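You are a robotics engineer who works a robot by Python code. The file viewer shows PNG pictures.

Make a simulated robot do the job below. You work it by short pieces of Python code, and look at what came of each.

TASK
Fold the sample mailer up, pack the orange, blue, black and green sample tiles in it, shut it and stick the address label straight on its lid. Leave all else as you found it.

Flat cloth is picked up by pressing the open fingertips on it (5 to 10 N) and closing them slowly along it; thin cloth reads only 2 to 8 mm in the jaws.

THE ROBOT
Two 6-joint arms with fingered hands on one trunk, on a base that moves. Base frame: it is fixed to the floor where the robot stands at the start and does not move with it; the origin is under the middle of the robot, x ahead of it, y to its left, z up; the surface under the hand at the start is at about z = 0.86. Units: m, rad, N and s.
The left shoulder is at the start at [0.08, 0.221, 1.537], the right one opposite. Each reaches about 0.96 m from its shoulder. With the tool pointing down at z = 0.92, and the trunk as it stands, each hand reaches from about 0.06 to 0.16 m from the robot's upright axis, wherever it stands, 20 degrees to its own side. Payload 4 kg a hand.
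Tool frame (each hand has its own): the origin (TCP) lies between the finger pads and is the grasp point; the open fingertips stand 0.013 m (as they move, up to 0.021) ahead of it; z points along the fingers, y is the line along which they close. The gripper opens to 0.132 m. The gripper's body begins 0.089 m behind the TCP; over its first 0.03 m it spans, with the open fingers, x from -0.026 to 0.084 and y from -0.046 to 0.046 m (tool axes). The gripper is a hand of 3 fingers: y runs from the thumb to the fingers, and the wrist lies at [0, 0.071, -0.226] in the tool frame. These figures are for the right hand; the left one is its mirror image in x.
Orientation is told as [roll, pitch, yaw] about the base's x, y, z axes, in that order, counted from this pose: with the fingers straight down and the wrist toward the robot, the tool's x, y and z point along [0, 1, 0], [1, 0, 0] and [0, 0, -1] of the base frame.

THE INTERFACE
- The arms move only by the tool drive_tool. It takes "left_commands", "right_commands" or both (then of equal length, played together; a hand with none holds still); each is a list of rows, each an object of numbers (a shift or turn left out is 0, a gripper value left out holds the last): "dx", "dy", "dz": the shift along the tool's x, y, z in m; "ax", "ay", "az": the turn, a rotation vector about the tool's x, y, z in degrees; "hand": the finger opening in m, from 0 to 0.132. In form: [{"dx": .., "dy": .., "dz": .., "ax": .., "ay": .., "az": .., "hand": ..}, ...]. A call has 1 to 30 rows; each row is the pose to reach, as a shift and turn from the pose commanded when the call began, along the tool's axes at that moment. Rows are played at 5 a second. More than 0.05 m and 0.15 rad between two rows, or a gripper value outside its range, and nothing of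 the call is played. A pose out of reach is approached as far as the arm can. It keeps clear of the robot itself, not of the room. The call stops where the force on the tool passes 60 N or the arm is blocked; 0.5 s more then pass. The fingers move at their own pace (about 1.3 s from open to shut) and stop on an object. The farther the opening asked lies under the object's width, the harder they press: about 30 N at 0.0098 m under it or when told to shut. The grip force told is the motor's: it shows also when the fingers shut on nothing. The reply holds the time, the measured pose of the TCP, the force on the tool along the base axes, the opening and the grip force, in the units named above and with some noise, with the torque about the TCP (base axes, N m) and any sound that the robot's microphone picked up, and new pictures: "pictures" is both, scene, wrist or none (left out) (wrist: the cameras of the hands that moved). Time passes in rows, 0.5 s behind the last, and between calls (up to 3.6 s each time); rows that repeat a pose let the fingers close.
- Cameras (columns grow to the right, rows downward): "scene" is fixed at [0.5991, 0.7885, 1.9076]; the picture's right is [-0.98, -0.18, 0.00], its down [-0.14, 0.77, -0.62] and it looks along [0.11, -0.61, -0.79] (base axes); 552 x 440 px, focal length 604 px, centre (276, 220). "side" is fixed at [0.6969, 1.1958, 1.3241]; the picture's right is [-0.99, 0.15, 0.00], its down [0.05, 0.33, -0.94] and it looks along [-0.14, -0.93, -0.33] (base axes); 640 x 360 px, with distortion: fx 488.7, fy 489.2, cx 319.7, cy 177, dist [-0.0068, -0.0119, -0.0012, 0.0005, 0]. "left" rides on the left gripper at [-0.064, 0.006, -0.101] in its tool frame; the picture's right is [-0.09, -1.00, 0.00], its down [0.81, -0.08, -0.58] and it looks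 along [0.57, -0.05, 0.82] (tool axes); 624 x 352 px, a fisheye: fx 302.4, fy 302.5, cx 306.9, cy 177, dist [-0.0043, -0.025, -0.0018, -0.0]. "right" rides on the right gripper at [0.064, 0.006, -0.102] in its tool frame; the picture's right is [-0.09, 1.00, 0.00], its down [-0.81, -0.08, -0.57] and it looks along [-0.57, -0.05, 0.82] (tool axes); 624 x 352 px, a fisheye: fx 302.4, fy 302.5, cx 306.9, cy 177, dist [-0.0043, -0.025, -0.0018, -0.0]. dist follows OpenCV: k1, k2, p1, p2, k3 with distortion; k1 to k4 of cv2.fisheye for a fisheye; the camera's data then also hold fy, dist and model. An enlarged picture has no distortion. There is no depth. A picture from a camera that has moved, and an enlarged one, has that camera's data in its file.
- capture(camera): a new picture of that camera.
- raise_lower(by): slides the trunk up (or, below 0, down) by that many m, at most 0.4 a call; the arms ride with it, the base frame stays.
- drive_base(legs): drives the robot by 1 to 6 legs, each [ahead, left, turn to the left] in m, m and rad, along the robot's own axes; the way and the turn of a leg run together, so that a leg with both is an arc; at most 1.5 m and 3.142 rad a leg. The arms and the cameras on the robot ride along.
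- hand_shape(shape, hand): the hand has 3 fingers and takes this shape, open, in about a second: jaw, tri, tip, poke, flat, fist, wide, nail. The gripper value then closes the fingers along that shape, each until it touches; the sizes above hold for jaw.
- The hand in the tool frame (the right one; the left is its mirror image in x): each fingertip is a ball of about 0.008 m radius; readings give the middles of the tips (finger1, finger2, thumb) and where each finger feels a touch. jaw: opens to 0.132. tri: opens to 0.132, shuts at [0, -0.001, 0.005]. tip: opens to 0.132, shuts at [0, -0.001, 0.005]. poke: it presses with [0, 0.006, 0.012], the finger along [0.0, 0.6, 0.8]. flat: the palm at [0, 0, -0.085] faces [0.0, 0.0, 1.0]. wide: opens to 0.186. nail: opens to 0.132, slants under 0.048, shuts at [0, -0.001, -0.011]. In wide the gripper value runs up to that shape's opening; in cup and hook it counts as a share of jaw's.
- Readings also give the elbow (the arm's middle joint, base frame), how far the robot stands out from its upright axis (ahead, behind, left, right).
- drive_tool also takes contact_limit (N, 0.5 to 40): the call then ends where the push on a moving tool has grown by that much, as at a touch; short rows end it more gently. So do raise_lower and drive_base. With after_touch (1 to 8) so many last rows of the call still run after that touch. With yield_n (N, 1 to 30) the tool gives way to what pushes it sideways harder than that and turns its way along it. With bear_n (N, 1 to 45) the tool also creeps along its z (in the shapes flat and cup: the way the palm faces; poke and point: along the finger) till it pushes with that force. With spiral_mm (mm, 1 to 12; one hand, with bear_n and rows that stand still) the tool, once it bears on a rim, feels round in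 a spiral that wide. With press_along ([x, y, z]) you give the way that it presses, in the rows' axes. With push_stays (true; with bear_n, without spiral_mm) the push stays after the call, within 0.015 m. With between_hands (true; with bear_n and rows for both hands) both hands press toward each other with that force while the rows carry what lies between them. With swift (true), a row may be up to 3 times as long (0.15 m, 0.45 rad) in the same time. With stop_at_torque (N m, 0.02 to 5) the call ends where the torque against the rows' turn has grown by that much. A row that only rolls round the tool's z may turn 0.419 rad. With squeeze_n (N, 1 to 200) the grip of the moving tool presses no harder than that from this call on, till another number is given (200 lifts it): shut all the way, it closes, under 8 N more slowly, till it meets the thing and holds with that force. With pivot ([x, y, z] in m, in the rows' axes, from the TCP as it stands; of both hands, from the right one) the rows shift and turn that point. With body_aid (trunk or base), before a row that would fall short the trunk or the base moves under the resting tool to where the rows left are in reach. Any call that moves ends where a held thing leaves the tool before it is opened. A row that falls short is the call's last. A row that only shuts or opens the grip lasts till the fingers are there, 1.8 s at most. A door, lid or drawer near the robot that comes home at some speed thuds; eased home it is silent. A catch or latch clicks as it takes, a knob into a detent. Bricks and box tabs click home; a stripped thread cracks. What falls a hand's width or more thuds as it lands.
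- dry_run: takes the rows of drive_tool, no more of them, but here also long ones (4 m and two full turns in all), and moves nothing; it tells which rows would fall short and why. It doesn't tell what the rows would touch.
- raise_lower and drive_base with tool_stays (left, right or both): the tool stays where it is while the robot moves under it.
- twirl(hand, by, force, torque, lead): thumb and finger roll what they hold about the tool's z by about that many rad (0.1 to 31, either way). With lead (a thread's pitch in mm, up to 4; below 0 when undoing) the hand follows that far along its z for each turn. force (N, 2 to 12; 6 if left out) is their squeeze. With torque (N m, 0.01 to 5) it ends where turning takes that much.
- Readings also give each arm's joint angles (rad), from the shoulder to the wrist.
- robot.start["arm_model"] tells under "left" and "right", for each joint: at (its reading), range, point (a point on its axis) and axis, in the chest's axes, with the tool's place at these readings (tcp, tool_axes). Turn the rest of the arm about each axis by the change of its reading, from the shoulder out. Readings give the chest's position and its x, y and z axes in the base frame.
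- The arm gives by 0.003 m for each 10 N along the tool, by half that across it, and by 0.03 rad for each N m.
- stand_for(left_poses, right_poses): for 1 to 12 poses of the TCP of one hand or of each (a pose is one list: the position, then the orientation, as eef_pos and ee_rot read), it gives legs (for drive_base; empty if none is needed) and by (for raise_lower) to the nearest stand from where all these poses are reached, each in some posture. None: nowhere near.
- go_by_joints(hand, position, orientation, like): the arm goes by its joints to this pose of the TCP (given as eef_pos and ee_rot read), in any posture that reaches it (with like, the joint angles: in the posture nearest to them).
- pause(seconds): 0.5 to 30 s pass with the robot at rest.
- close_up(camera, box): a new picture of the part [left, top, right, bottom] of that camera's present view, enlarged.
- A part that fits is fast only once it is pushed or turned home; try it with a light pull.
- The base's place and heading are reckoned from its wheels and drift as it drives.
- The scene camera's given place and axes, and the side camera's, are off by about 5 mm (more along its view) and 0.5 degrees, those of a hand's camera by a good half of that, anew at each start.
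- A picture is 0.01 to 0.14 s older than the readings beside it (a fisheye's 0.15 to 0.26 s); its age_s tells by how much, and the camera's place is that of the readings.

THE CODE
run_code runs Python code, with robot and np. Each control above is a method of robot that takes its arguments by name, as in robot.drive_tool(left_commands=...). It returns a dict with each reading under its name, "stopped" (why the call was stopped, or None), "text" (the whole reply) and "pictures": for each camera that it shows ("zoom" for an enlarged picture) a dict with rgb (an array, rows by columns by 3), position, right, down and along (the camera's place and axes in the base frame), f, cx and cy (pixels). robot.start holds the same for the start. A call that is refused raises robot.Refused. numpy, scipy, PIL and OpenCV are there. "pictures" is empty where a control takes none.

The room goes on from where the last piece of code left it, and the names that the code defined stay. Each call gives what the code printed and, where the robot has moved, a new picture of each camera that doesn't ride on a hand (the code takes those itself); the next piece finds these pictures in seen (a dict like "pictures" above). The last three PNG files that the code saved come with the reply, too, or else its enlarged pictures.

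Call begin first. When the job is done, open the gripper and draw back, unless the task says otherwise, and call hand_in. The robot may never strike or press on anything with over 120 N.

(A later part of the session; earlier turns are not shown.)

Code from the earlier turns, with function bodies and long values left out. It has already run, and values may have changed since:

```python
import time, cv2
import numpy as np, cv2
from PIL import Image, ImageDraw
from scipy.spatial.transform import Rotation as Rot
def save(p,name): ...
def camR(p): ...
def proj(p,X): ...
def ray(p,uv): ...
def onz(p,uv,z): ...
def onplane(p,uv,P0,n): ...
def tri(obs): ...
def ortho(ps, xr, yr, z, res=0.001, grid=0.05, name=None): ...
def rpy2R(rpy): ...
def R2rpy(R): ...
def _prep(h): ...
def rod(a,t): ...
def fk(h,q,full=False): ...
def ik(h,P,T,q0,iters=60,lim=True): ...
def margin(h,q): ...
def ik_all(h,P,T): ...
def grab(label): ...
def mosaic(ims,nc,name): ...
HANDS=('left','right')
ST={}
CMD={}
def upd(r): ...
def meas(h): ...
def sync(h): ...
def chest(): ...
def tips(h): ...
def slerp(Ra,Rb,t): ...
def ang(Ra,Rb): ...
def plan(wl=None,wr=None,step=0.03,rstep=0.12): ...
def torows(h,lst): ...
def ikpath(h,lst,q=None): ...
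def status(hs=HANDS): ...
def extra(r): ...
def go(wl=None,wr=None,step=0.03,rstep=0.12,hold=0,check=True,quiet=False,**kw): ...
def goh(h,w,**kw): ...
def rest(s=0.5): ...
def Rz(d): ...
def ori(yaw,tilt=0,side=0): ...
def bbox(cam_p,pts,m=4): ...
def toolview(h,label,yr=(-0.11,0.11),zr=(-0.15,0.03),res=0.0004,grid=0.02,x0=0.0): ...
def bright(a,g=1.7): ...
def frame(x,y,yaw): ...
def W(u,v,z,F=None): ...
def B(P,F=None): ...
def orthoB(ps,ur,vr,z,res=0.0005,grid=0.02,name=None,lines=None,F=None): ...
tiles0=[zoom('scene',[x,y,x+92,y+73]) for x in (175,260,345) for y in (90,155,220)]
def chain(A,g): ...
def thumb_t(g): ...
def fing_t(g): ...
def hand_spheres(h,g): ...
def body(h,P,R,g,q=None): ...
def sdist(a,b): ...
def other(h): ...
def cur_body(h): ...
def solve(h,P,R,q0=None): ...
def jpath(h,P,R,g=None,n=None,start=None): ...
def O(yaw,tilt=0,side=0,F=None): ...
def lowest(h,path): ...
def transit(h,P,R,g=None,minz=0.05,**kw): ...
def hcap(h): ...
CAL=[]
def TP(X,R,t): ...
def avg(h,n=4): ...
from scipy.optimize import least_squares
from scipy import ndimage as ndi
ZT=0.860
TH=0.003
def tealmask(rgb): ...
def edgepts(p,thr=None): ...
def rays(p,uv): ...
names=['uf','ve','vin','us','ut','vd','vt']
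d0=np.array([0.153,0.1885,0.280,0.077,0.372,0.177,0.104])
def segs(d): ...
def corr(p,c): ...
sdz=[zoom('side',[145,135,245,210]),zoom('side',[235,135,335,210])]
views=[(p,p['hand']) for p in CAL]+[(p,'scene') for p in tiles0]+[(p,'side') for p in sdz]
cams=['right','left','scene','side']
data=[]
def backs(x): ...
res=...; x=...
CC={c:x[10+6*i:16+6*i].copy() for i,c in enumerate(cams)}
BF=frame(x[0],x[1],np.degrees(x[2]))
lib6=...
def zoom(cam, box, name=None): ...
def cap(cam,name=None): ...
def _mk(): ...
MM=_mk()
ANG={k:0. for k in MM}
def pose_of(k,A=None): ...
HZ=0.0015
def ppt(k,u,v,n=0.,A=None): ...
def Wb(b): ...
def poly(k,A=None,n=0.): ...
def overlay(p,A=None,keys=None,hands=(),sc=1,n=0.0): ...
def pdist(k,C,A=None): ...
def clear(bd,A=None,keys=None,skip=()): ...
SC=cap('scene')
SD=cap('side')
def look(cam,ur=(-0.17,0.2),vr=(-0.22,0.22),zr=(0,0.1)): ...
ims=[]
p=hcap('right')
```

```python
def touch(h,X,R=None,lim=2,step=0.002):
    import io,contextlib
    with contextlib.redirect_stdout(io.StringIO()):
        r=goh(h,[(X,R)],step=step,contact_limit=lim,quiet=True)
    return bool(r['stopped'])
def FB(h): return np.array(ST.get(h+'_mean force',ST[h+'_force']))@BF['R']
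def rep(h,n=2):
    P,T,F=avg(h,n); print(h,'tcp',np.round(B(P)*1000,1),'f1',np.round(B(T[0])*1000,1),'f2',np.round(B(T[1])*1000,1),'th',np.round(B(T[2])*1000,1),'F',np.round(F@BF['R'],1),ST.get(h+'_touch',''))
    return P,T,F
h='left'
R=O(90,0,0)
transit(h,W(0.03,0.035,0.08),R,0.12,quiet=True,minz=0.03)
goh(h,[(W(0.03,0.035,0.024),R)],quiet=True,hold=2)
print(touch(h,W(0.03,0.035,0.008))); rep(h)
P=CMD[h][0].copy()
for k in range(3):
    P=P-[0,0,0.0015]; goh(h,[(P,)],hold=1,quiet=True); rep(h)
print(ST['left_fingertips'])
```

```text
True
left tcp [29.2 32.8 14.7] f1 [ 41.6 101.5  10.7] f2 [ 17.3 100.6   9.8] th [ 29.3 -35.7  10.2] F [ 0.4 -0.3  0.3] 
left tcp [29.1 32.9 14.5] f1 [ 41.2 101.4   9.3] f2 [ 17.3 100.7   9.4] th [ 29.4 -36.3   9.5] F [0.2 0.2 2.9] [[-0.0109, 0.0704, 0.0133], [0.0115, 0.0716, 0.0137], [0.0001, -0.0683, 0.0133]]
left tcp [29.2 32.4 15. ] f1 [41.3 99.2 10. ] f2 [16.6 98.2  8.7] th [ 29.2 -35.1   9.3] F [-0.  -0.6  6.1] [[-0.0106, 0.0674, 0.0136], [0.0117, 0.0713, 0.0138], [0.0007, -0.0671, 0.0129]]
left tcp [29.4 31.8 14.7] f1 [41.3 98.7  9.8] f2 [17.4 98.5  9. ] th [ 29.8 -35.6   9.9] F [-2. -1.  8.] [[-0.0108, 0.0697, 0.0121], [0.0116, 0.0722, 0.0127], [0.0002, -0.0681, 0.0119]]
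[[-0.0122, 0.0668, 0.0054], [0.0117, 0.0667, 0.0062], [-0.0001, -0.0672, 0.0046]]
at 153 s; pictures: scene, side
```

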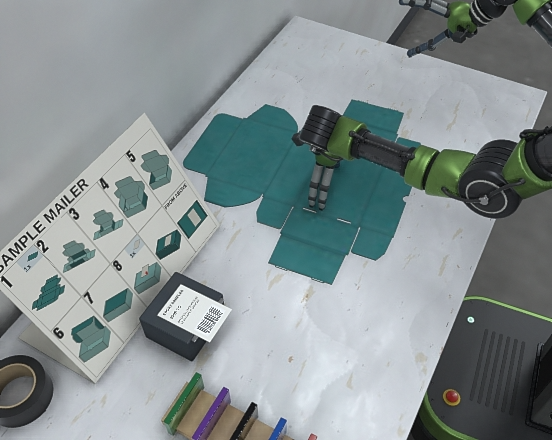

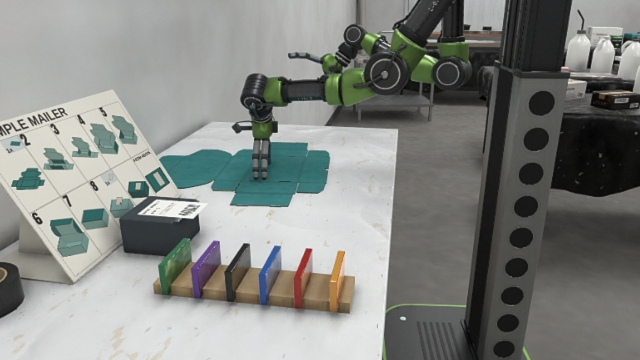

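```python
P=CMD['left'][0]-[0,0,0.003]; goh('left',[(P,)],hold=1,quiet=True); rep('left')
h='right'; g=0.132; t=thumb_t(g); ob=cur_body('left')
for g in (0.132,0.09,0.06):
  t=thumb_t(g)
  for tilt in (10,20,30,40,50,60,75):
    R=O(0,tilt); P=TP(W(-0.165,-0.07,0.01),R,t); q=solve(h,P,R)
    print(g,tilt,None if q is None else (np.round(q,2),round(margin(h,q),2),sdist(body(h,P,R,g,q),ob)))
```

```text
left tcp [29.6 32.  14.7] f1 [41.4 99.   9.8] f2 [17.5 98.7  8.9] th [ 30.2 -35.9   9.2] F [-3.4 -1.5 12.7] [[-0.011, 0.0707, 0.0127], [0.0119, 0.0717, 0.0124], [0.0004, -0.0699, 0.0111]]
0.132 10 None
0.132 20 None
0.132 30 (array([-0.44, -0.02,  0.  ,  1.77,  0.08, -1.91,  0.45]), 0.1, (0.05825629399626928, np.str_('ftip'), np.str_('t0')))
0.132 40 (array([-0.5 , -0.13,  0.  ,  1.88, -0.  , -1.75,  0.5 ]), 0.26, (0.07216632155835967, np.str_('ftip'), np.str_('palm')))
0.132 50 (array([-0.57, -0.24,  0.  ,  1.95, -0.09, -1.56,  0.56]), 0.44, (0.08461571004077426, np.str_('ftip'), np.str_('palm')))
0.132 60 (array([-0.67, -0.34,  0.  ,  1.97, -0.22, -1.36,  0.68]), 0.59, (0.10218547002308259, np.str_('ftip'), np.str_('palm')))
0.132 75 (array([-0.83, -0.44,  0.  ,  1.92, -0.5 , -1.1 ,  0.97]), 0.64, (0.13418114771921985, np.str_('ftip'), np.str_('palm')))
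0.09 10 None
0.09 20 None
0.09 30 (array([-0.46, -0.07,  0.  ,  1.79,  0.08, -1.88,  0.47]), 0.13, (0.08746167090047613, np.str_('wrist'), np.str_('fore')))
0.09 40 (array([-0.52, -0.17,  0.  ,  1.88, -0.  , -1.71,  0.52]), 0.3, (0.0979124135339709, np.str_('wrist'), np.str_('fore')))
0.09 50 (array([-0.6 , -0.27,  0.  ,  1.93, -0.1 , -1.51,  0.6 ]), 0.49, (0.11015169462255736, np.str_('wrist'), np.str_('fore')))
0.09 60 (array([-0.69, -0.36,  0.  ,  1.93, -0.23, -1.31,  0.72]), 0.63, (0.12169546853849234, np.str_('ftip'), np.str_('palm')))
0.09 75 (array([-0.85, -0.44,  0.  ,  1.86, -0.52, -1.06,  1.03]), 0.71, (0.1436516096202022, np.str_('ftip'), np.str_('palm')))
0.06 10 None
0.06 20 None
0.06 30 (array([-0.48, -0.1 ,  0.  ,  1.8 ,  0.08, -1.86,  0.49]), 0.15, (0.09078121770466502, np.str_('wrist'), np.str_('fore')))
0.06 40 (array([-0.54, -0.2 ,  0.  ,  1.87, -0.  , -1.68,  0.54]), 0.33, (0.10165191637889998, np.str_('wrist'), np.str_('fore')))
0.06 50 (array([-0.62, -0.29,  0.  ,  1.91, -0.1 , -1.48,  0.62]), 0.53, (0.11470578656830349, np.str_('wrist'), np.str_('fore')))
0.06 60 (array([-0.71, -0.37,  0.  ,  1.9 , -0.23, -1.28,  0.75]), 0.66, (0.13142126996553233, np.str_('wrist'), np.str_('fore')))
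0.06 75 (array([-0.87, -0.43,  0.  ,  1.81, -0.54, -1.03,  1.07]), 0.72, (0.1554373638496055, np.str_('ftip'), np.str_('palm')))
at 154 s; pictures: scene, side
```

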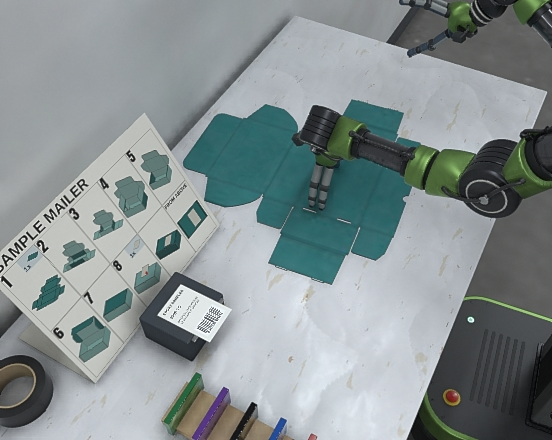

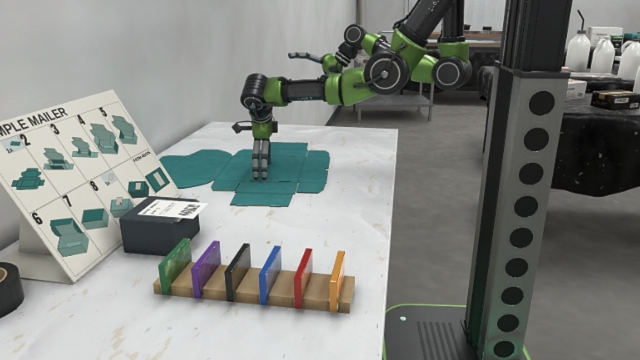

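```python
def resync(h,n=4):
    Ps=[];Rs=[]
    for i in range(n):
        rest(0.5); P,R=meas(h); Ps.append(P); Rs.append(R)
    P=np.mean(Ps,0); R=Rot.from_matrix(np.array(Rs)).mean().as_matrix()
    d=P-CMD[h][0]; a=ang(R,CMD[h][1]); CMD[h]=(P,R,CMD[h][2]); return np.round(d*1000,1),round(a,4)
def tpos(h,t): return CMD[h][0]+CMD[h][1]@t
def tzoom(h,X,half=0.03,cam=None):
    cam=cam or h; p0=cap(cam); c=proj(p0,X); r=half/np.linalg.norm(X-p0['position'])*p0['f']
    H,Wd=p0['rgb'].shape[:2]
    return zoom(cam,[max(0,c[0]-r),max(0,c[1]-r),min(Wd,c[0]+r),min(H,c[1]+r)])
h='right'; g=0.132; t=thumb_t(g); R=O(0,70)
transit(h,TP(W(-0.175,-0.07,0.05),R,t),R,g,quiet=True,minz=0.02)
goh(h,[(TP(W(-0.170,-0.07,0.02),R,t),R)],quiet=True,hold=2); print(resync(h))
goh(h,[(TP(W(-0.170,-0.07,0.016),R,t),R)],quiet=True,hold=1)
print(touch(h,TP(W(-0.170,-0.07,0.004),R,t),step=0.001)); rep(h)
X=B(tpos(h,t)); print(X); X[2]-=0.0008
ims=[]
for u in (-0.166,-0.162,-0.160,-0.158,-0.156,-0.154):
    goh(h,[(TP(W(u,X[1],X[2]),R,t),R)],quiet=True,step=0.001,hold=1); P,T,F=rep(h); ims.append(tzoom(h,T[2])['rgb'])
    if abs((F@BF['R'])[0])>6: break
mosaic(ims,3,'z1.png')
```

```text
(array([  0.7,   2.7, -16.5]), 0.0986)
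True
right tcp [-144.9  -70.1   86.8] f1 [-115.6  -57.5  154.8] f2 [-115.3  -82.   154.7] th [-170.   -69.8   10.8] F [ 2.5 -0.3 10.3] [None, None, [-0.0001, -0.0894, 0.0067]]
[-0.1648 -0.0705  0.015 ]
right tcp [-147.7  -71.4   82.6] f1 [-117.6  -59.   150.2] f2 [-117.3  -83.5  150. ] th [-170.2  -71.2   10. ] F [-1.3  0.   3.6] [None, None, [-0.0018, -0.0841, 0.0102]]
right tcp [-144.4  -72.2   81.7] f1 [-114.4  -59.7  149.3] f2 [-114.2  -84.2  149.1] th [-166.9  -72.1    9.2] F [-0.1 -0.3  0.4] 
right tcp [-142.6  -72.5   81.8] f1 [-112.6  -60.   149.5] f2 [-112.3  -84.5  149.3] th [-165.   -72.4    9.3] F [ 0.1  0.  -0.2] 
right tcp [-139.4  -71.8   81.9] f1 [-109.4  -59.3  149.5] f2 [-109.2  -83.8  149.3] th [-161.8  -71.7    9.4] F [0.  0.1 0. ] 
right tcp [-138.5  -72.5   83.5] f1 [-108.5  -60.   151.1] f2 [-108.2  -84.5  150.9] th [-160.9  -72.3   11. ] F [ 0.3 -0.1 -0.1] 
right tcp [-135.5  -72.4   82.8] f1 [-105.4  -60.   150.4] f2 [-105.2  -84.5  150.2] th [-158.   -72.3   10.3] F [-0.5  0.2  1.2] [None, None, [-0.001, -0.0815, 0.01]]
at 178 s; pictures: scene, side, z1.png
```

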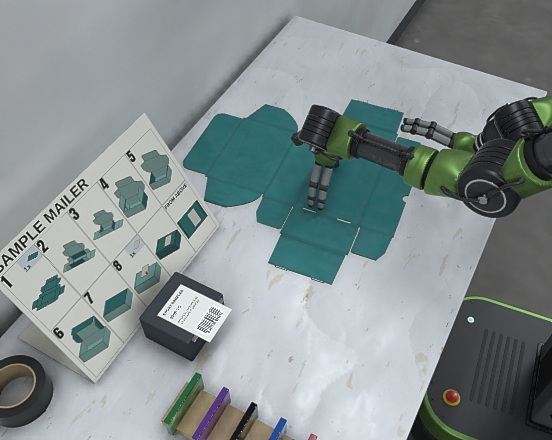

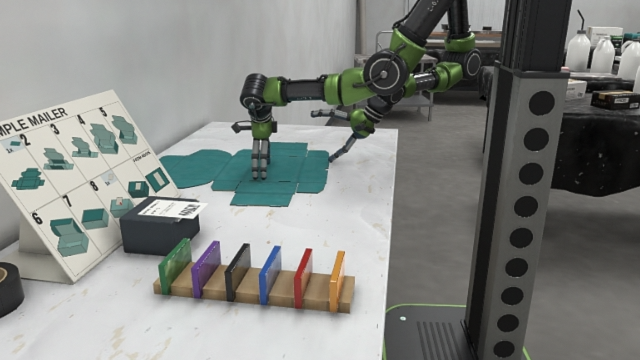

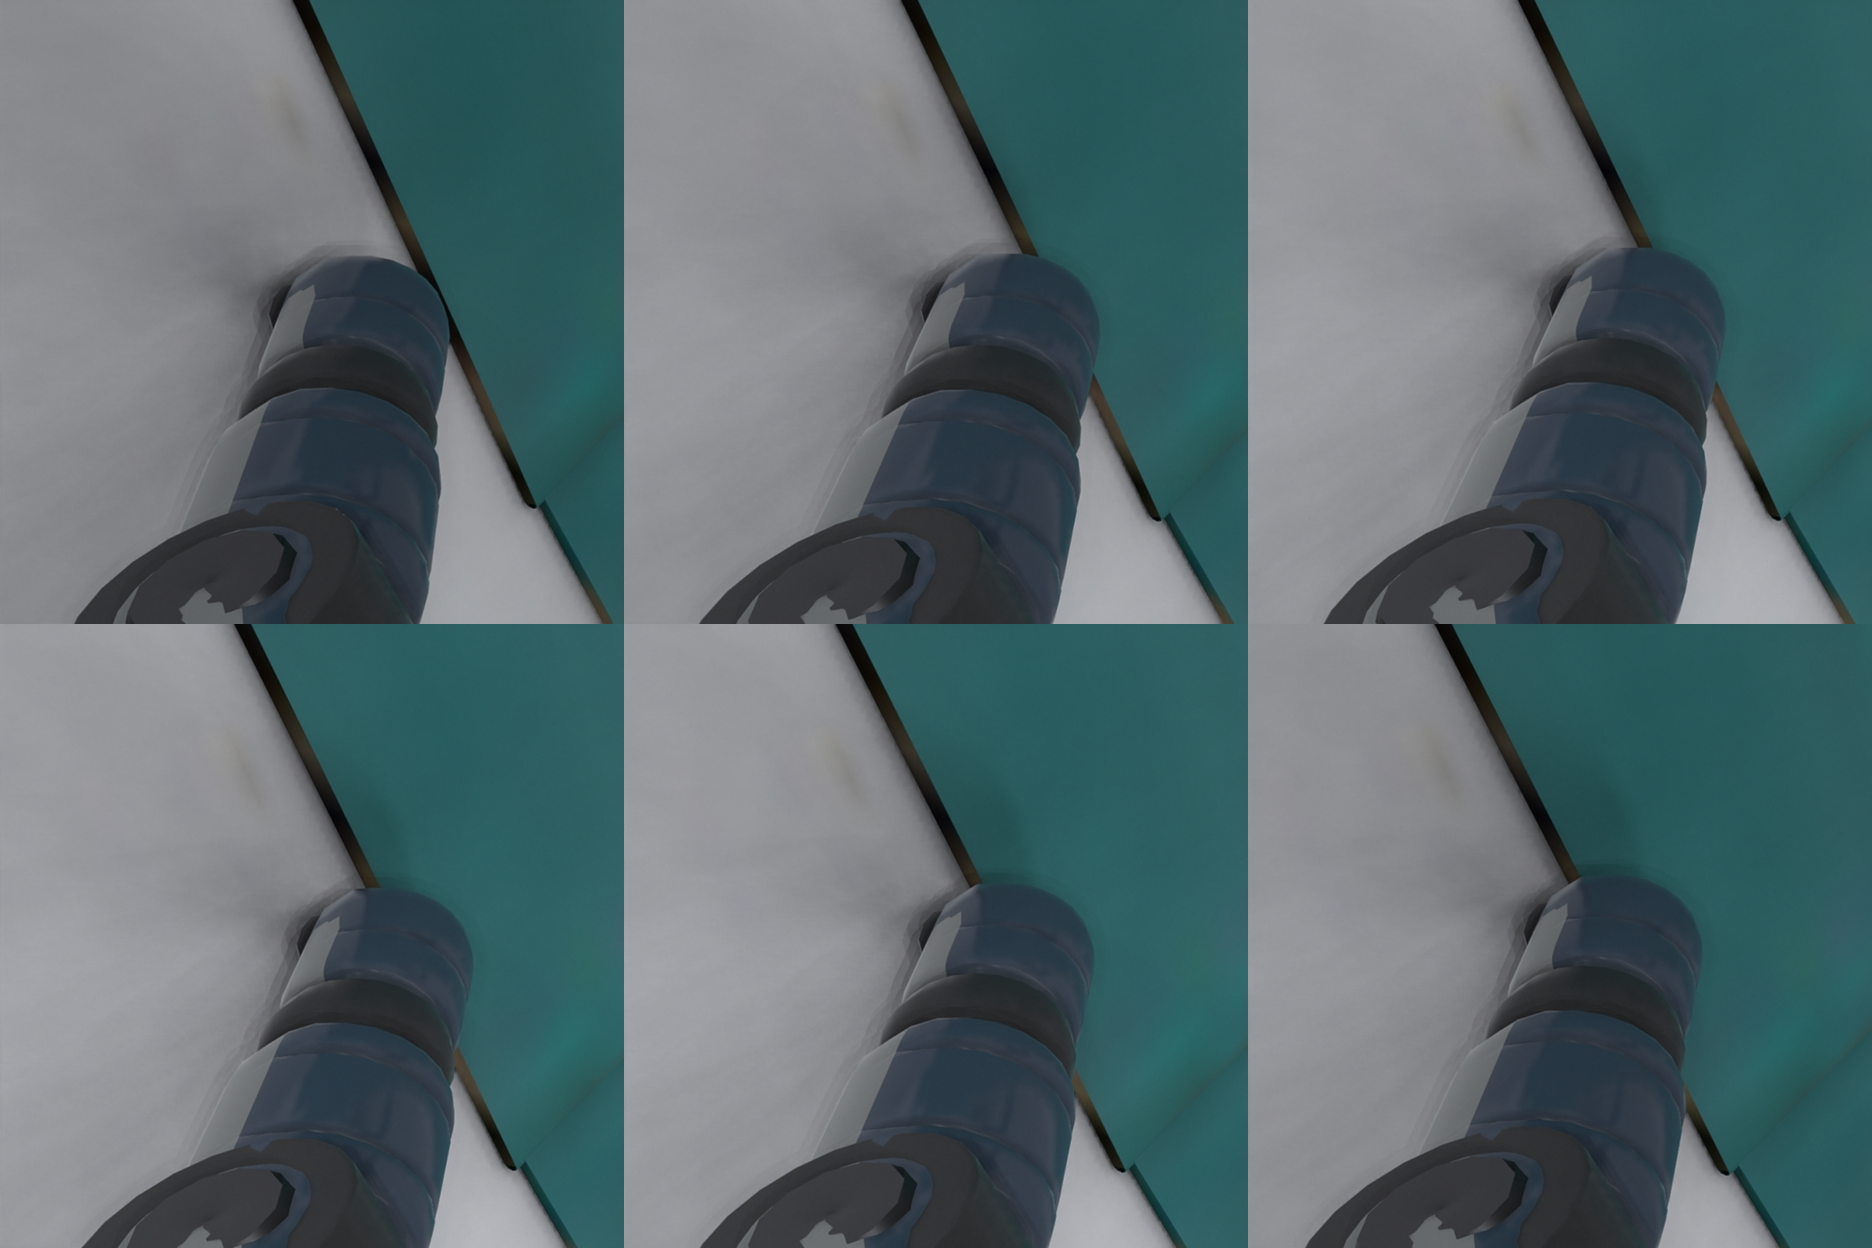

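```python
print(np.degrees(R2rpy(meas(h)[1])), np.degrees(R2rpy(CMD[h][1])), ST['right_joint angles'], ST['right_elbow'])
r=goh(h,[(CMD[h][0]+BF['R']@np.array([-0.012,0,0.02]),)],hold=2)
print(r['text'][-600:])
D=plan(None,[(TP(W(-0.17,-0.07,0.03),O(0,32),t),O(0,32))])
d=robot.dry_run(right_commands=torows(h,D[h])); print(d)
D=plan(None,[(TP(W(-0.19,-0.07,0.03),O(0,85),t),O(0,85))])
d=robot.dry_run(right_commands=torows(h,D[h])); print(d)
```

```text
[  0.4011 -69.5571 -12.5478] [  0.     -70.     -12.0669] [-0.745, -0.415, 0.0, 1.958, -0.37, -1.173, 0.826] [-0.0067, -0.3499, 1.1348]
   > left_mean force: [-0.26, -0.15, 4.25]
   > left_touch: [[-0.0114, 0.0671, 0.0127], [0.012, 0.0708, 0.013], [0.0007, -0.0671, 0.0125]]
   > right_mean force: [-0.23, -0.16, 0.37]
   > right joints allow a turn about the tool's z of: [1.396, -4.189]
  right P [ 0.4623 -0.2141  0.9609] err mm [-3.  -1.7 -5.2] rot err 0.008 F [-0.9, 0.1, 0.1] gap 0.1319 grip 0.1 {}
right_finger_gap: 0.1319
right_grip_force: 0.1
right_shape: jaw
right_fingertips: [[0.0127, 0.0738, 0.0045], [-0.0118, 0.0738, 0.0048], [0.0, -0.0761, 0.0039]]
right_joint angles: [-0.782, -0.442, 0.0, 2.033, -0.377, -1.229, 0.843]
right_elbow: [-0.0109, -0.3577, 1.1404]
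right joints allow a turn about the tool's z of: [1.396, -4.189]
trunk travel left (down, up): [-0.745, 0.095]
robot x, y, heading: [0.0647, -0.0588, -0.211]
stands out: [0.689, 0.29, 0.306, 0.386]
chest position: [0.0667, -0.06, 1.4925]
chest axes: [[0.9775, -0.2111, -0.0013], [0.2111, 0.9775, 0.0004], [0.0012, -0.0007, 1.0]]
{'stopped': None, 'text': 'every row is in reach\nright fingertips at the last pose, as now bent (base frame): [[0.562, -0.223, 0.964], [0.557, -0.247, 0.964], [0.435, -0.207, 0.886]]', 'every row is in reach': '', 'right fingertips at the last pose, as now bent (base frame)': [[0.562, -0.223, 0.964], [0.557, -0.247, 0.964], [0.435, -0.207, 0.886]], 'pictures': {}}
{'stopped': None, 'text': 'every row is in reach\nright fingertips at the last pose, as now bent (base frame): [[0.433, -0.195, 1.035], [0.428, -0.219, 1.035], [0.416, -0.203, 0.886]]', 'every row is in reach': '', 'right fingertips at the last pose, as now bent (base frame)': [[0.433, -0.195, 1.035], [0.428, -0.219, 1.035], [0.416, -0.203, 0.886]], 'pictures': {}}
at 179 s; pictures: scene, side
```

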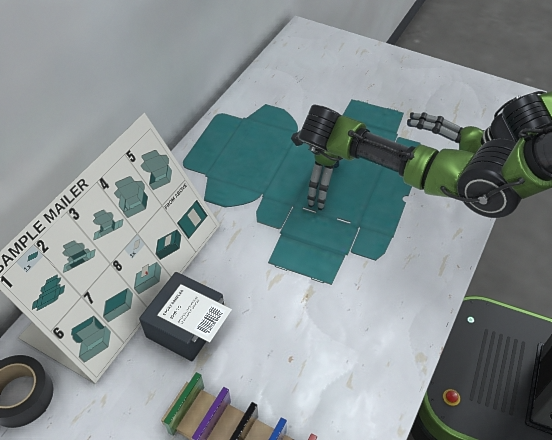

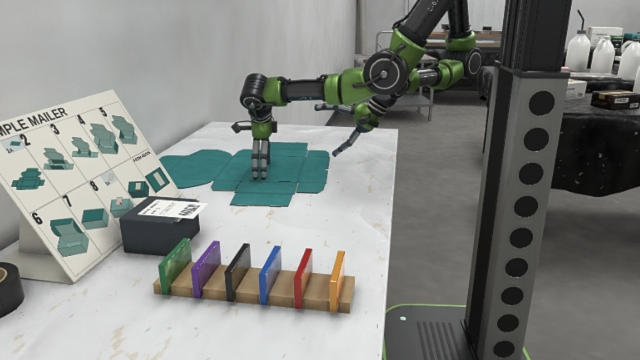

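```python
def _dr(h,row):
    d=robot.dry_run(**{h+'_commands':[row]})
    k=[k for k in d if 'fingertips at the last pose' in k]
    return np.array(d[k[0]],float) if k else d['text']
for row in ({'dx':0.0},{'az':180.},{'ax':180.},{'dx':0.3},{'dz':-0.3},{'az':20.}):
    t0=time.time(); print(row,_dr('right',row),round(time.time()-t0,2))
print(CMD['right'][0]+np.array(ST['right_fingertips'])@CMD['right'][1].T)
```

```text
{'dx': 0.0} [[ 0.493 -0.209  1.03 ]
 [ 0.488 -0.232  1.03 ]
 [ 0.439 -0.209  0.89 ]] 0.07
{'az': 180.0} [[ 0.438 -0.221  0.892]
 [ 0.443 -0.197  0.892]
 [ 0.49  -0.221  1.033]] 0.17
{'ax': 180.0} [[ 0.434 -0.195  0.895]
 [ 0.429 -0.219  0.895]
 [ 0.483 -0.219  1.035]] 0.27
{'dx': 0.3} [[0.558 0.084 1.032]
 [0.552 0.061 1.032]
 [0.503 0.084 0.891]] 0.3
{'dz': -0.3} [[ 0.218 -0.149  1.135]
 [ 0.213 -0.173  1.135]
 [ 0.164 -0.149  0.995]] 0.3
{'az': 20.0} [[ 0.488 -0.234  1.03 ]
 [ 0.48  -0.256  1.022]
 [ 0.446 -0.184  0.894]] 0.08
[[ 0.4968 -0.2062  1.0339]
 [ 0.4919 -0.2302  1.0338]
 [ 0.4434 -0.2078  0.8932]]
at 179 s; pictures: scene, side
```

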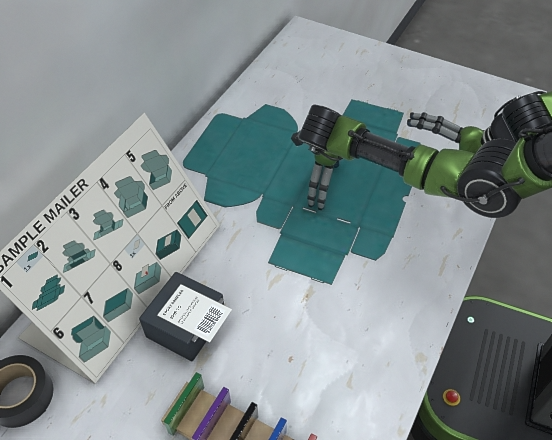

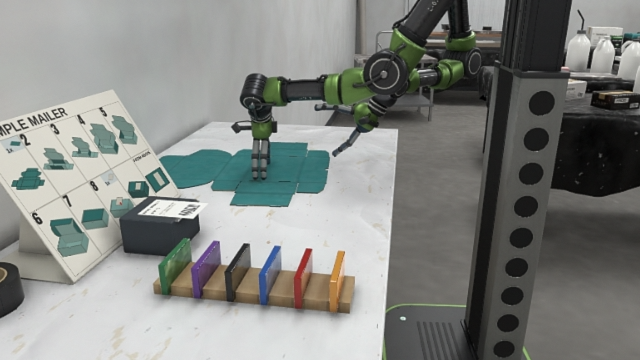

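```python
lib7=r'''
def _dr(h,row):
    d=robot.dry_run(**{h+'_commands':[row]})
    k=[k for k in d if 'fingertips at the last pose' in k and k.startswith(h)]
    return np.array(d[k[0]],float)
_Q=[((0,0,0),(0,0,0)),((0.2,0,-0.05),(0,0,0)),((-0.2,0,-0.05),(0,0,0)),((0,0.2,-0.05),(0,0,0)),((0,-0.1,-0.2),(0,0,0)),((0,0,-0.05),(0,0,170)),((0,0,-0.05),(100,0,0))]
def sync(h):
    obs=[(np.array(s,float),Rot.from_rotvec(a,degrees=True).as_matrix(),_dr(h,dict(dx=s[0],dy=s[1],dz=s[2],ax=a[0],ay=a[1],az=a[2]))) for s,a in _Q]
    P0,R0_=meas(h); T0=np.array(ST[h+'_fingertips'],float)
    def f(x):
        R=Rot.from_rotvec(x[3:6]).as_matrix()@R0_; T=T0+x[6:].reshape(3,3)
        return np.concatenate([(P0+x[:3]+(s+T@Q.T)@R.T-o).ravel() for s,Q,o in obs]+[x[6:]*0.5])
    x=least_squares(f,np.zeros(15),x_scale=0.001).x
    new=(P0+x[:3],Rot.from_rotvec(x[3:6]).as_matrix()@R0_,CMD[h][2]); d=(np.round((new[0]-CMD[h][0])*1000,1),round(ang(new[1],CMD[h][1]),4)); CMD[h]=new
    return d
_ROUT=('mean force','_touch','joints allow a turn')
def extra(r,all_=False):
    out=[]
    for l in r['text'].split('\n'):
        k=l.split(':')[0]
        if k not in robot.start and l.strip() and (all_ or not any(s in k for s in _ROUT)): out.append(l)
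    return out
def _clr():
    for k in list(ST):
        if k not in robot.start: ST.pop(k)
def go(wl=None,wr=None,step=0.03,rstep=0.12,hold=0,check=True,quiet=True,mute=False,**kw):
    D=plan(wl,wr,step,rstep)
    for h in D: D[h]+= [D[h][-1]]*hold
    if check:
        for h in D:
            qs,w,mm=ikpath(h,D[h])
            if w>0.004: raise RuntimeError('%s path not reachable: err %.4f, last q %s'%(h,w,np.round(qs[-1],2)))
    n=len(next(iter(D.values()))); r=None
    for i in range(0,n,30):
        args={h+'_commands':torows(h,D[h][i:i+30]) for h in D}
        if check:
            d=robot.dry_run(**args)
            if 'every row is in reach' not in d['text']: raise RuntimeError('dry run: '+d['text'])
        _clr(); r=upd(robot.drive_tool(**args,**kw))
        for h in D: CMD[h]=D[h][i:i+30][-1]
        ex=extra(r)
        if not mute:
            for l in ex: print('   >',l)
        off=any(np.linalg.norm(meas(h)[0]-CMD[h][0])>0.004 or ang(meas(h)[1],CMD[h][1])>0.025 for h in D)
        if r['stopped'] or ex or off or 'bear_n' in kw or 'yield_n' in kw:
            for h in D:
                d=sync(h)
                if not r['stopped'] and 'bear_n' not in kw and (np.abs(d[0]).max()>1.5 or d[1]>0.01): print('   resync',h,d)
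        if r['stopped']: break
    if not quiet: status(tuple(D))
    return r
def touch(h,X,R=None,lim=2,step=0.002):
    r=goh(h,[(X,R)],step=step,contact_limit=lim,mute=True)
    for l in extra(r):
        if 'as was asked' not in l: print('   >',l)
    return bool(r['stopped'])
def press(h,F,n=6,along=None,stay=True):
    kw=dict(bear_n=F)
    if stay: kw['push_stays']=True
    a=np.array([0,0,-1.]) if along is None else np.asarray(along,float)
    kw['press_along']=[float(v) for v in CMD[h][1].T@a]
    return goh(h,[(None,)],hold=n-1,check=False,**kw)
'''
open('lib7.py','w').write(lib7); exec(lib7)
rest(); print(sync('right'),sync('right'),sync('left')); status()
press('left',15); rep('left'); rep('left',4)
```

```text
(array([-4.3, -1.3, -3.5]), 0.0093) (array([0., 0., 0.]), 0.0) (array([ 1. , -0.4,  7.2]), 0.0035)
  left P [ 0.6594 -0.1496  0.8761] err mm [ 1.7 -1.5  1.8] rot err 0.004 F [-1.2, -0.6, 3.3] gap 0.1204 grip 1.5 {'left_touch': [[-0.0115, 0.0674, 0.0132], [0.012, 0.0711, 0.0132], [0.0007, -0.0688, 0.0124]]}
  right P [ 0.4622 -0.2141  0.9609] err mm [ 1.1 -0.3 -1.7] rot err 0.004 F [0.5, -1.7, -0.1] gap 0.1318 grip 0.1 {}
   > left_still pressing with: 15
left tcp [32.7 31.1 15.6] f1 [44.3 98.3 11.5] f2 [20.1 99.3 11.2] th [ 33.1 -36.1  10.1] F [-2.7  1.  15.9] [[-0.0114, 0.0716, 0.0126], [0.0122, 0.0729, 0.0129], [0.0003, -0.0715, 0.0125]]
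left tcp [32.7 31.2 15.6] f1 [44.3 98.9 11.1] f2 [20.1 99.3 11.2] th [ 33.2 -36.1  10.1] F [-2.8  1.4 14.7] [[-0.0114, 0.0722, 0.0139], [0.0124, 0.073, 0.0128], [0.0012, -0.0723, 0.0126]]
at 184 s; pictures: scene, side
```

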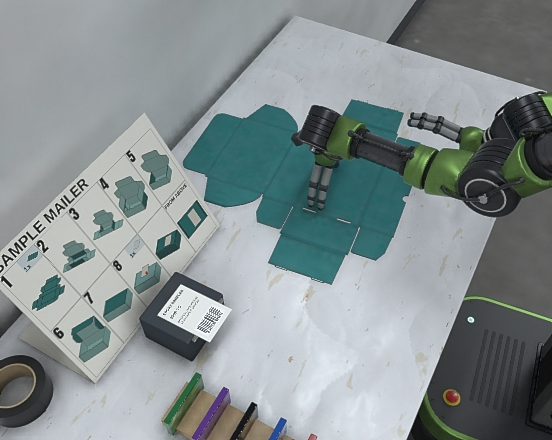

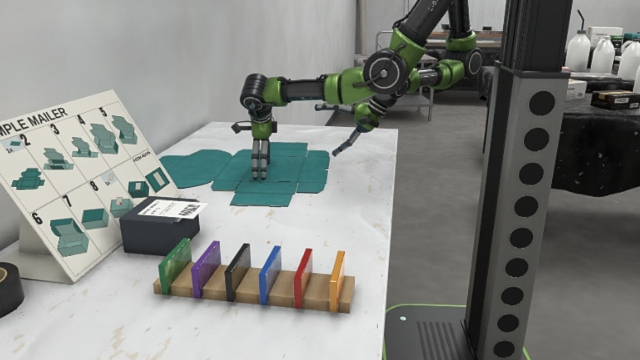

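```python
lib8=r'''
def edgepts(p):
    a=p['rgb'].astype(float); T=(a[...,1]-a[...,0]); m=(T>14)&(a[...,1]>a[...,2]-10)&(a[...,1]<a[...,2]+18)&(a[...,0]<0.75*a[...,1])
    m=ndi.binary_opening(m,iterations=1); lab,n=ndi.label(m)
    if n==0: return np.zeros((0,2))
    cnt=np.bincount(lab.ravel()); cnt[0]=0; m=np.isin(lab,np.nonzero(cnt>max(150,0.03*cnt.max()))[0])
    m2=ndi.binary_dilation(m,iterations=2); br=ndi.maximum_filter(a.min(2),5)>95
    lev=ndi.maximum_filter(T,5)/2; T=T-lev; pts=[]
    for ax in(0,1):
        A=T[:-1] if ax==0 else T[:,:-1]; Bq=T[1:] if ax==0 else T[:,1:]
        ok=(A*Bq<0)&(m2&br&(lev>7))[:A.shape[0],:A.shape[1]]
        r,c=np.nonzero(ok); f=A[r,c]/(A[r,c]-Bq[r,c])
        pts.append(np.stack([c+(f if ax==1 else 0)+0.5,r+(f if ax==0 else 0)+0.5],1))
    return np.concatenate(pts)
def _segs(p,A,F):
    S=[]; sub=4 if p.get('model')=='fisheye' else 1
    for k in MM:
        R,t=pose_of(k,A); V=np.array(MM[k][3],float)/1000
        cen=R@np.r_[V.mean(0),0]+t; n=1 if (B(p['position'],F)-cen)@R[:,2]>0 else -1
        P=np.c_[V,np.full(len(V),TH/2+n*TH/2)]@R.T+t; P=P@F['R'].T+F['o']+[0,0,ZT]; Q=np.roll(P,-1,0)
        for i in range(sub): S.append(np.stack([P+(Q-P)*i/sub,P+(Q-P)*(i+1)/sub],1))
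    return proj(p,np.concatenate(S))
def _pd(E,S,idx=None):
    if idx is None:
        a=S[None,:,0]; ab=S[None,:,1]-a; ap=E[:,None]-a; s=np.clip((ap*ab).sum(2)/((ab*ab).sum(2)+1e-9),0,1); d=np.linalg.norm(ap-s[...,None]*ab,axis=2)
        return d.min(1),d.argmin(1)
    a=S[idx,0]; ab=S[idx,1]-a; ap=E-a; return (ab[:,0]*ap[:,1]-ab[:,1]*ap[:,0])/(np.linalg.norm(ab,axis=1)+1e-9)
def fit(ps,keys=(),pose=True,gates=(0.012,0.008,0.005,0.003,0.003),apply=True,verbose=True):
    global BF
    Es=[]
    for p in ps:
        e=edgepts(p); Es.append(e[::max(1,len(e)//500)])
    sc=[np.linalg.norm(p['position']-W(0,0,0.04))/p['f'] for p in ps]
    x0=np.r_[BF['o'][:2]*1000,BF['yaw'],[ANG[k] for k in keys]]; x=x0.copy()
    def st(x):
        A=dict(ANG); A.update(zip(keys,x[3:])); return A,(frame(x[0]/1000,x[1]/1000,x[2]) if pose else BF)
    for g in gates:
        A,F=st(x); sel=[]
        for p,E,s in zip(ps,Es,sc):
            if len(E)==0: sel.append((E,None)); continue
            d,i=_pd(E,_segs(p,A,F)); ok=d*s<g; sel.append((E[ok],i[ok]))
        def f(x):
            A,F=st(x); return np.concatenate([_pd(E,_segs(p,A,F),i)*s*1000 for p,(E,i),s in zip(ps,sel,sc) if len(E)]+[(x-x0)*0.03])
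        sol=least_squares(f,x,loss='soft_l1',f_scale=0.7,max_nfev=8); x=sol.x
    A,F=st(x)
    if verbose: print('fit: shift',np.round((F['o']-BF['o'])@BF['R']*1000,1)[:2],'dyaw %.2f'%(F['yaw']-BF['yaw']),{k:round(float(A[k]),1) for k in keys},'n',[(len(E),len(e)) for (E,i),e in zip(sel,Es)],'rms %.2f'%np.sqrt(np.mean(sol.fun**2)))
    if apply: ANG.update(A); BF=F
    return A,F
'''
open('lib8.py','w').write(lib8); exec(lib8)
BF0=BF
p=look('scene',(-0.16,0.38),(-0.29,0.29),(0,0))
fit([p],apply=False); print(ST['chest position'])
```

```text
fit: shift [ 0.6 -0.6] dyaw 0.04 {} n [(460, 525)] rms 0.70
[0.0635, -0.0587, 1.4934]
at 184 s; pictures: 296_zoom.png
```

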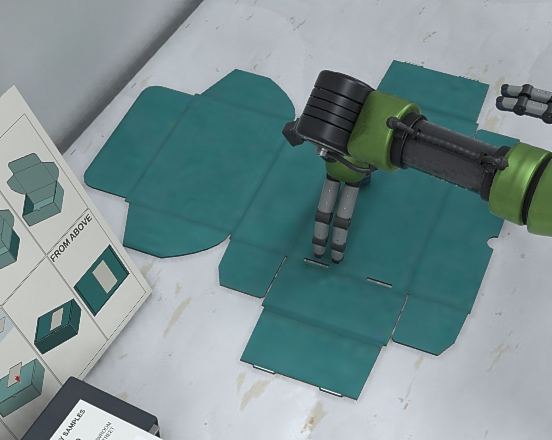

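```python
fit([p])
h='right'; g=0.132; t=thumb_t(g)
goh(h,[(CMD[h][0]+[0,0,0.05],)])
for R,nm in((O(60,20),'pad'),(O(30,60),'nail')):
    transit(h,TP(W(-0.05,-0.235,0.06),R,t),R,minz=0.02)
    goh(h,[(TP(W(-0.05,-0.235,0.02),R,t),R)],hold=1)
    touch(h,TP(W(-0.05,-0.235,0.005),R,t)); rep(h)
    P=CMD[h][0]-[0,0,0.003]; goh(h,[(P,)],hold=1); rep(h)
    for k in range(5):
        P=P+BF['R']@[0.003,0,0]; r=goh(h,[(P,)],step=0.001); print(nm,np.round(FB(h),1),np.round(B(tips(h)[2])*1000,1),ST.get('right_touch'))
    goh(h,[(P+[0,0,0.04],)])
rep('left')
```

```text
fit: shift [ 0.6 -0.6] dyaw 0.04 {} n [(460, 525)] rms 0.70
   > left_still pressing with: 15
   > left_still pressing with: 15
   > left_still pressing with: 15
   > left_still pressing with: 15
right tcp [ -16.4 -174.6   41.1] f1 [   8.2 -106.8   61.9] f2 [  29.5 -119.    61.6] th [ -50.6 -234.    12.3] F [0.  0.5 1.3] [None, None, [0.0, -0.0792, 0.0119]]
   > left_still pressing with: 15
right tcp [ -15.9 -174.2   40.3] f1 [   8.8 -106.3   60.8] f2 [  30.  -118.6   60.5] th [ -50.6 -233.5   10.7] F [-0.6  1.2  4.6] [None, None, [-0.0004, -0.0834, 0.01]]
   > left_still pressing with: 15
pad [-2.4  1.6  5.2] [ -48.  -236.    11.6] [None, None, [-0.0008, -0.0837, 0.0104]]
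   > left_still pressing with: 15
pad [-2.5 -0.6  5.4] [ -45.2 -236.1   11.8] [None, None, [0.0004, -0.083, 0.0102]]
   > left_still pressing with: 15
pad [-2.2  1.   4.4] [ -44.1 -236.6   11.3] [None, None, [-0.0006, -0.0827, 0.0105]]
   > left_still pressing with: 15
pad [-2.3 -0.7  4.8] [ -40.9 -234.    11.3] [None, None, [-0.0014, -0.0832, 0.01]]
   > left_still pressing with: 15
pad [-2.1  1.2  5.3] [ -36.1 -235.3   10.5] [None, None, [0.0003, -0.0835, 0.0102]]
   > left_still pressing with: 15
   > left_still pressing with: 15
   > left_still pressing with: 15
   > left_still pressing with: 15
right tcp [ -19.6 -218.5   80.2] f1 [   9.5 -187.2  141.8] f2 [  22.  -208.3  141.6] th [ -49.  -235.3   13.6] F [-0.1  0.7  2. ] [None, None, [0.0003, -0.0837, 0.0097]]
   > left_still pressing with: 15
right tcp [ -19.8 -218.2   79.6] f1 [   9.3 -186.5  141. ] f2 [  21.8 -207.6  140.9] th [ -48.3 -235.    13.9] F [-1.  -0.8  7.4] [None, None, [0.0016, -0.0826, 0.0101]]
   > left_still pressing with: 15
nail [-1.7  0.8  9. ] [ -47.5 -236.3   14.9] [None, None, [-0.0003, -0.0835, 0.0102]]
   > left_still pressing with: 15
nail [-4.6  1.4 11.2] [ -48.2 -234.    13.9] [None, None, [-0.0003, -0.0844, 0.009]]
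   > left_still pressing with: 15
nail [-3.7 -0.4  8.4] [ -42.8 -236.4   13.5] [None, None, [-0.0011, -0.0837, 0.0101]]
   > left_still pressing with: 15
nail [-4.9 -1.3  8.2] [ -40.5 -235.2   13.2] [None, None, [-0.0001, -0.0841, 0.0102]]
   > left_still pressing with: 15
nail [-3.  -0.5  8.4] [ -38.9 -236.6   13.3] [None, None, [-0.0019, -0.0831, 0.0101]]
   > left_still pressing with: 15
left tcp [31.2 32.4 16. ] f1 [ 42.8 100.1  11.5] f2 [ 18.6 100.6  11.6] th [ 32.  -35.5  11.9] F [-2.5  0.5 14.4] [[-0.0108, 0.0715, 0.0127], [0.0122, 0.0728, 0.0135], [0.0008, -0.072, 0.0124]]
at 218 s; pictures: scene, side
```

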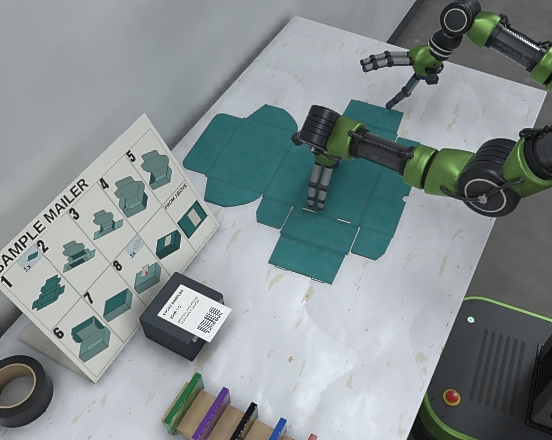

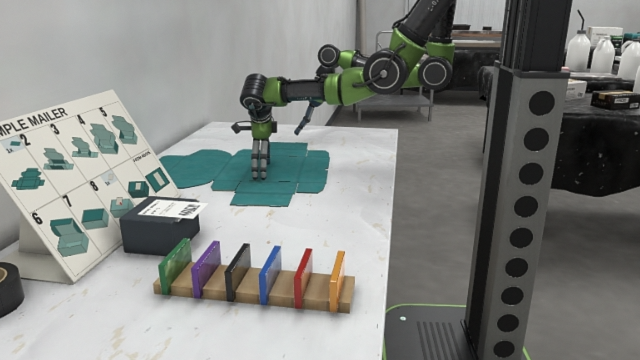

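```python
_ROUT=('mean force','_touch','joints allow a turn','still pressing')
R=O(90,5,-10)
transit(h,TP(W(-0.05,-0.235,0.06),R,t),R,minz=0.02)
goh(h,[(TP(W(-0.05,-0.235,0.02),R,t),R)],hold=1)
touch(h,TP(W(-0.05,-0.235,0.005),R,t)); rep(h)
P=CMD[h][0]-[0,0,0.0015]; goh(h,[(P,)],hold=1); rep(h)
for k in range(7):
    P=P+BF['R']@[0.003,0,0]; r=goh(h,[(P,)],step=0.001); print(np.round(FB(h),1),np.round(B(tips(h)[2])*1000,1),ST.get('right_touch'))
goh(h,[(P+[0,0,0.04],)]); fit([look('scene',(-0.16,0.38),(-0.29,0.29),(0,0))])
```

```text
right tcp [ -51.2 -161.1   21.3] f1 [-63.9 -87.2  20.8] f2 [-39.8 -87.2  24.8] th [ -49.1 -235.5   11.1] F [0.1 0.1 2.2] [None, None, [0.0005, -0.0757, 0.0121]]
right tcp [ -52.  -159.8   20.9] f1 [-64.6 -85.8  20.1] f2 [-40.4 -85.8  24. ] th [ -50.  -234.2   10.9] F [-0.3  0.5  3.1] [None, None, [0.0023, -0.0756, 0.0111]]
[-1.5 -0.3  1.5] [ -49.4 -234.2   10. ] [None, None, [0.0016, -0.0758, 0.0109]]
[-1.5 -0.2  4.2] [ -46.6 -235.     9.7] [None, None, [0.0019, -0.0762, 0.0113]]
[-1.8  0.   4. ] [ -41.7 -235.1   10.9] [None, None, [0.0014, -0.0783, 0.0112]]
[-3.2 -0.2  4.6] [ -39.1 -234.3   10.7] [None, None, [0.0013, -0.0757, 0.0115]]
[-1.2  0.3  3.2] [ -37.2 -235.5   10.1] [None, None, [0.0027, -0.0786, 0.0114]]
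[-1.4  0.8  4.1] [ -34.4 -234.2   10.9] [None, None, [0.0017, -0.0764, 0.0112]]
[-2.   0.7  3.8] [ -32.5 -235.6   10.4] [None, None, [0.0025, -0.078, 0.0107]]
fit: shift [ 0.4 -0.6] dyaw 0.09 {} n [(509, 555)] rms 0.67
at 234 s; pictures: scene, side, 532_zoom.png
```

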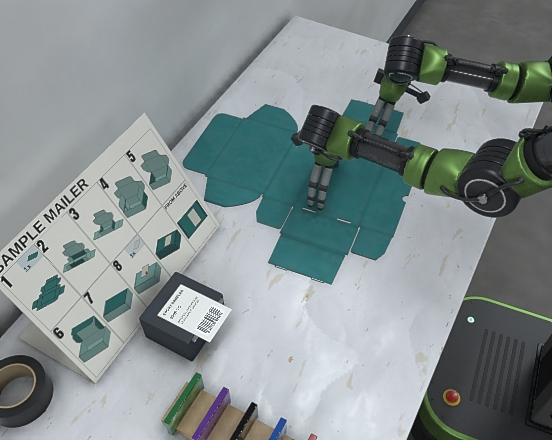

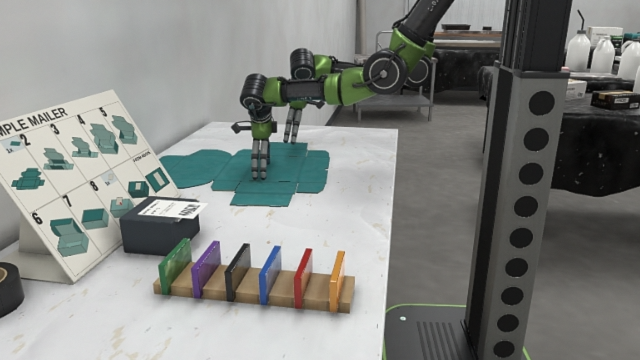

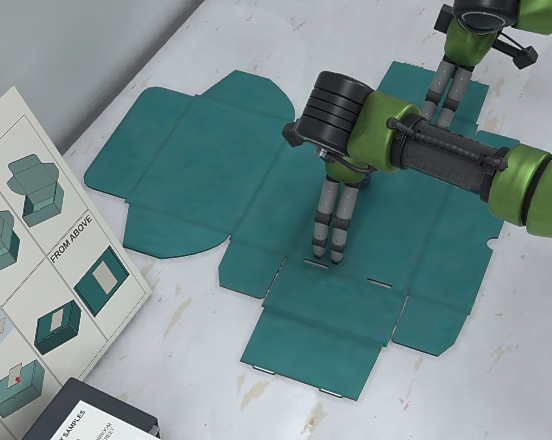

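```python
h='right'; g=0.132; t=thumb_t(g); ob=cur_body('left')
for yaw in (180,170,-170,150):
    R=O(yaw,12); P=TP(W(-0.168,-0.07,0.01),R,t); q=solve(h,P,R)
    print(yaw,None if q is None else (np.round(q,2),round(margin(h,q),2),sdist(body(h,P,R,g,q),ob)))
    P=TP(W(-0.07,-0.07,0.06),R,t); q=solve(h,P,R)
    print('   ',None if q is None else (np.round(q,2),round(margin(h,q),2),sdist(body(h,P,R,g,q),ob)))
print(ST['right_joint angles'])
```

```text
180 (array([-0.59, -0.28,  0.  ,  1.97, -0.28, -1.28, -2.53]), 0.47, (0.11127442125874265, np.str_('wrist'), np.str_('fore')))
    (array([-0.44, -0.04,  0.  ,  1.89, -0.2 , -1.41, -2.72]), 0.29, (0.09108714250261236, np.str_('ttip'), np.str_('t1')))
170 (array([-0.64, -0.25,  0.  ,  1.94, -0.35, -1.36, -2.32]), 0.62, (0.09456843035230245, np.str_('wrist'), np.str_('fore')))
    (array([-0.48, -0.02,  0.  ,  1.86, -0.29, -1.45, -2.51]), 0.49, (0.07589219250570006, np.str_('wrist'), np.str_('fore')))
-170 (array([-0.54, -0.3 ,  0.  ,  1.98, -0.18, -1.23, -2.76]), 0.24, (0.12798899130942143, np.str_('wrist'), np.str_('fore')))
    (array([-0.4 , -0.05,  0.  ,  1.9 , -0.11, -1.37, -2.93]), 0.08, (0.09108714250261236, np.str_('ttip'), np.str_('t1')))
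150 (array([-0.7 , -0.18,  0.  ,  1.88, -0.46, -1.53, -1.95]), 0.48, (0.06365208741935957, np.str_('wrist'), np.str_('fore')))
    (array([-0.54,  0.05,  0.  ,  1.79, -0.42, -1.58, -2.15]), 0.42, (0.04633787254691544, np.str_('wrist'), np.str_('fore')))
[-0.272, 0.143, 0.0, 1.6, -0.641, -1.726, -1.351]
at 234 s; pictures: none, as the robot has not moved
```

```python
press('left',20)
R=O(180,12); V0=-0.06
transit(h,TP(W(-0.172,V0,0.06),R,t),R,minz=0.02)
goh(h,[(TP(W(-0.170,V0,0.016),R,t),R)],hold=1); rest(); print(sync(h))
print(touch(h,TP(W(-0.170,V0,0.002),R,t),step=0.001,lim=1.5)); rep(h)
X=B(tpos(h,t)); print(X)
for u in (-0.166,-0.163,-0.161,-0.159,-0.157,-0.155):
    goh(h,[(TP(W(u,V0,X[2]),R,t),R)],step=0.001,hold=1); P,T,F=rep(h)
    if abs((F@BF['R'])[0])>5: break
save(tzoom(h,T[2]),'z1.png')
```

```text
(array([0.2, 0.5, 0.4]), 0.0025)
True
right tcp [-241.9  -59.    27.8] f1 [-315.   -71.5   38.8] f2 [-315.   -47.    38.5] th [-169.7  -59.4    7.4] F [ 0.2 -0.4  0.9] [None, None, [0.0002, -0.0771, 0.0115]]
[-0.1698 -0.0601  0.0078]
right tcp [-239.   -59.1   27.7] f1 [-312.1  -71.6   38.6] f2 [-312.1  -47.1   38.4] th [-165.6  -59.3    7.9] F [-0.6  0.4  1.4] [None, None, [0.0002, -0.078, 0.0128]]
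right tcp [-236.4  -59.3   29. ] f1 [-309.6  -71.9   39.9] f2 [-309.6  -47.4   39.7] th [-164.4  -59.     8.6] F [-0.4  0.4  1.4] [None, None, [-0.0001, -0.0763, 0.0115]]
right tcp [-232.9  -60.1   27.6] f1 [-306.   -72.6   38.5] f2 [-306.   -48.1   38.2] th [-161.   -59.9    8. ] F [-2.  -0.7  2.4] [None, None, [0.0029, -0.0801, 0.0089]]
right tcp [-232.6  -60.1   27.3] f1 [-305.7  -72.5   38.2] f2 [-305.7  -48.    38. ] th [-160.9  -60.2    7.7] F [-6.7 -0.5  4.1] [None, None, [-0.0039, -0.0807, 0.0081]]
at 253 s; pictures: scene, side, z1.png
```

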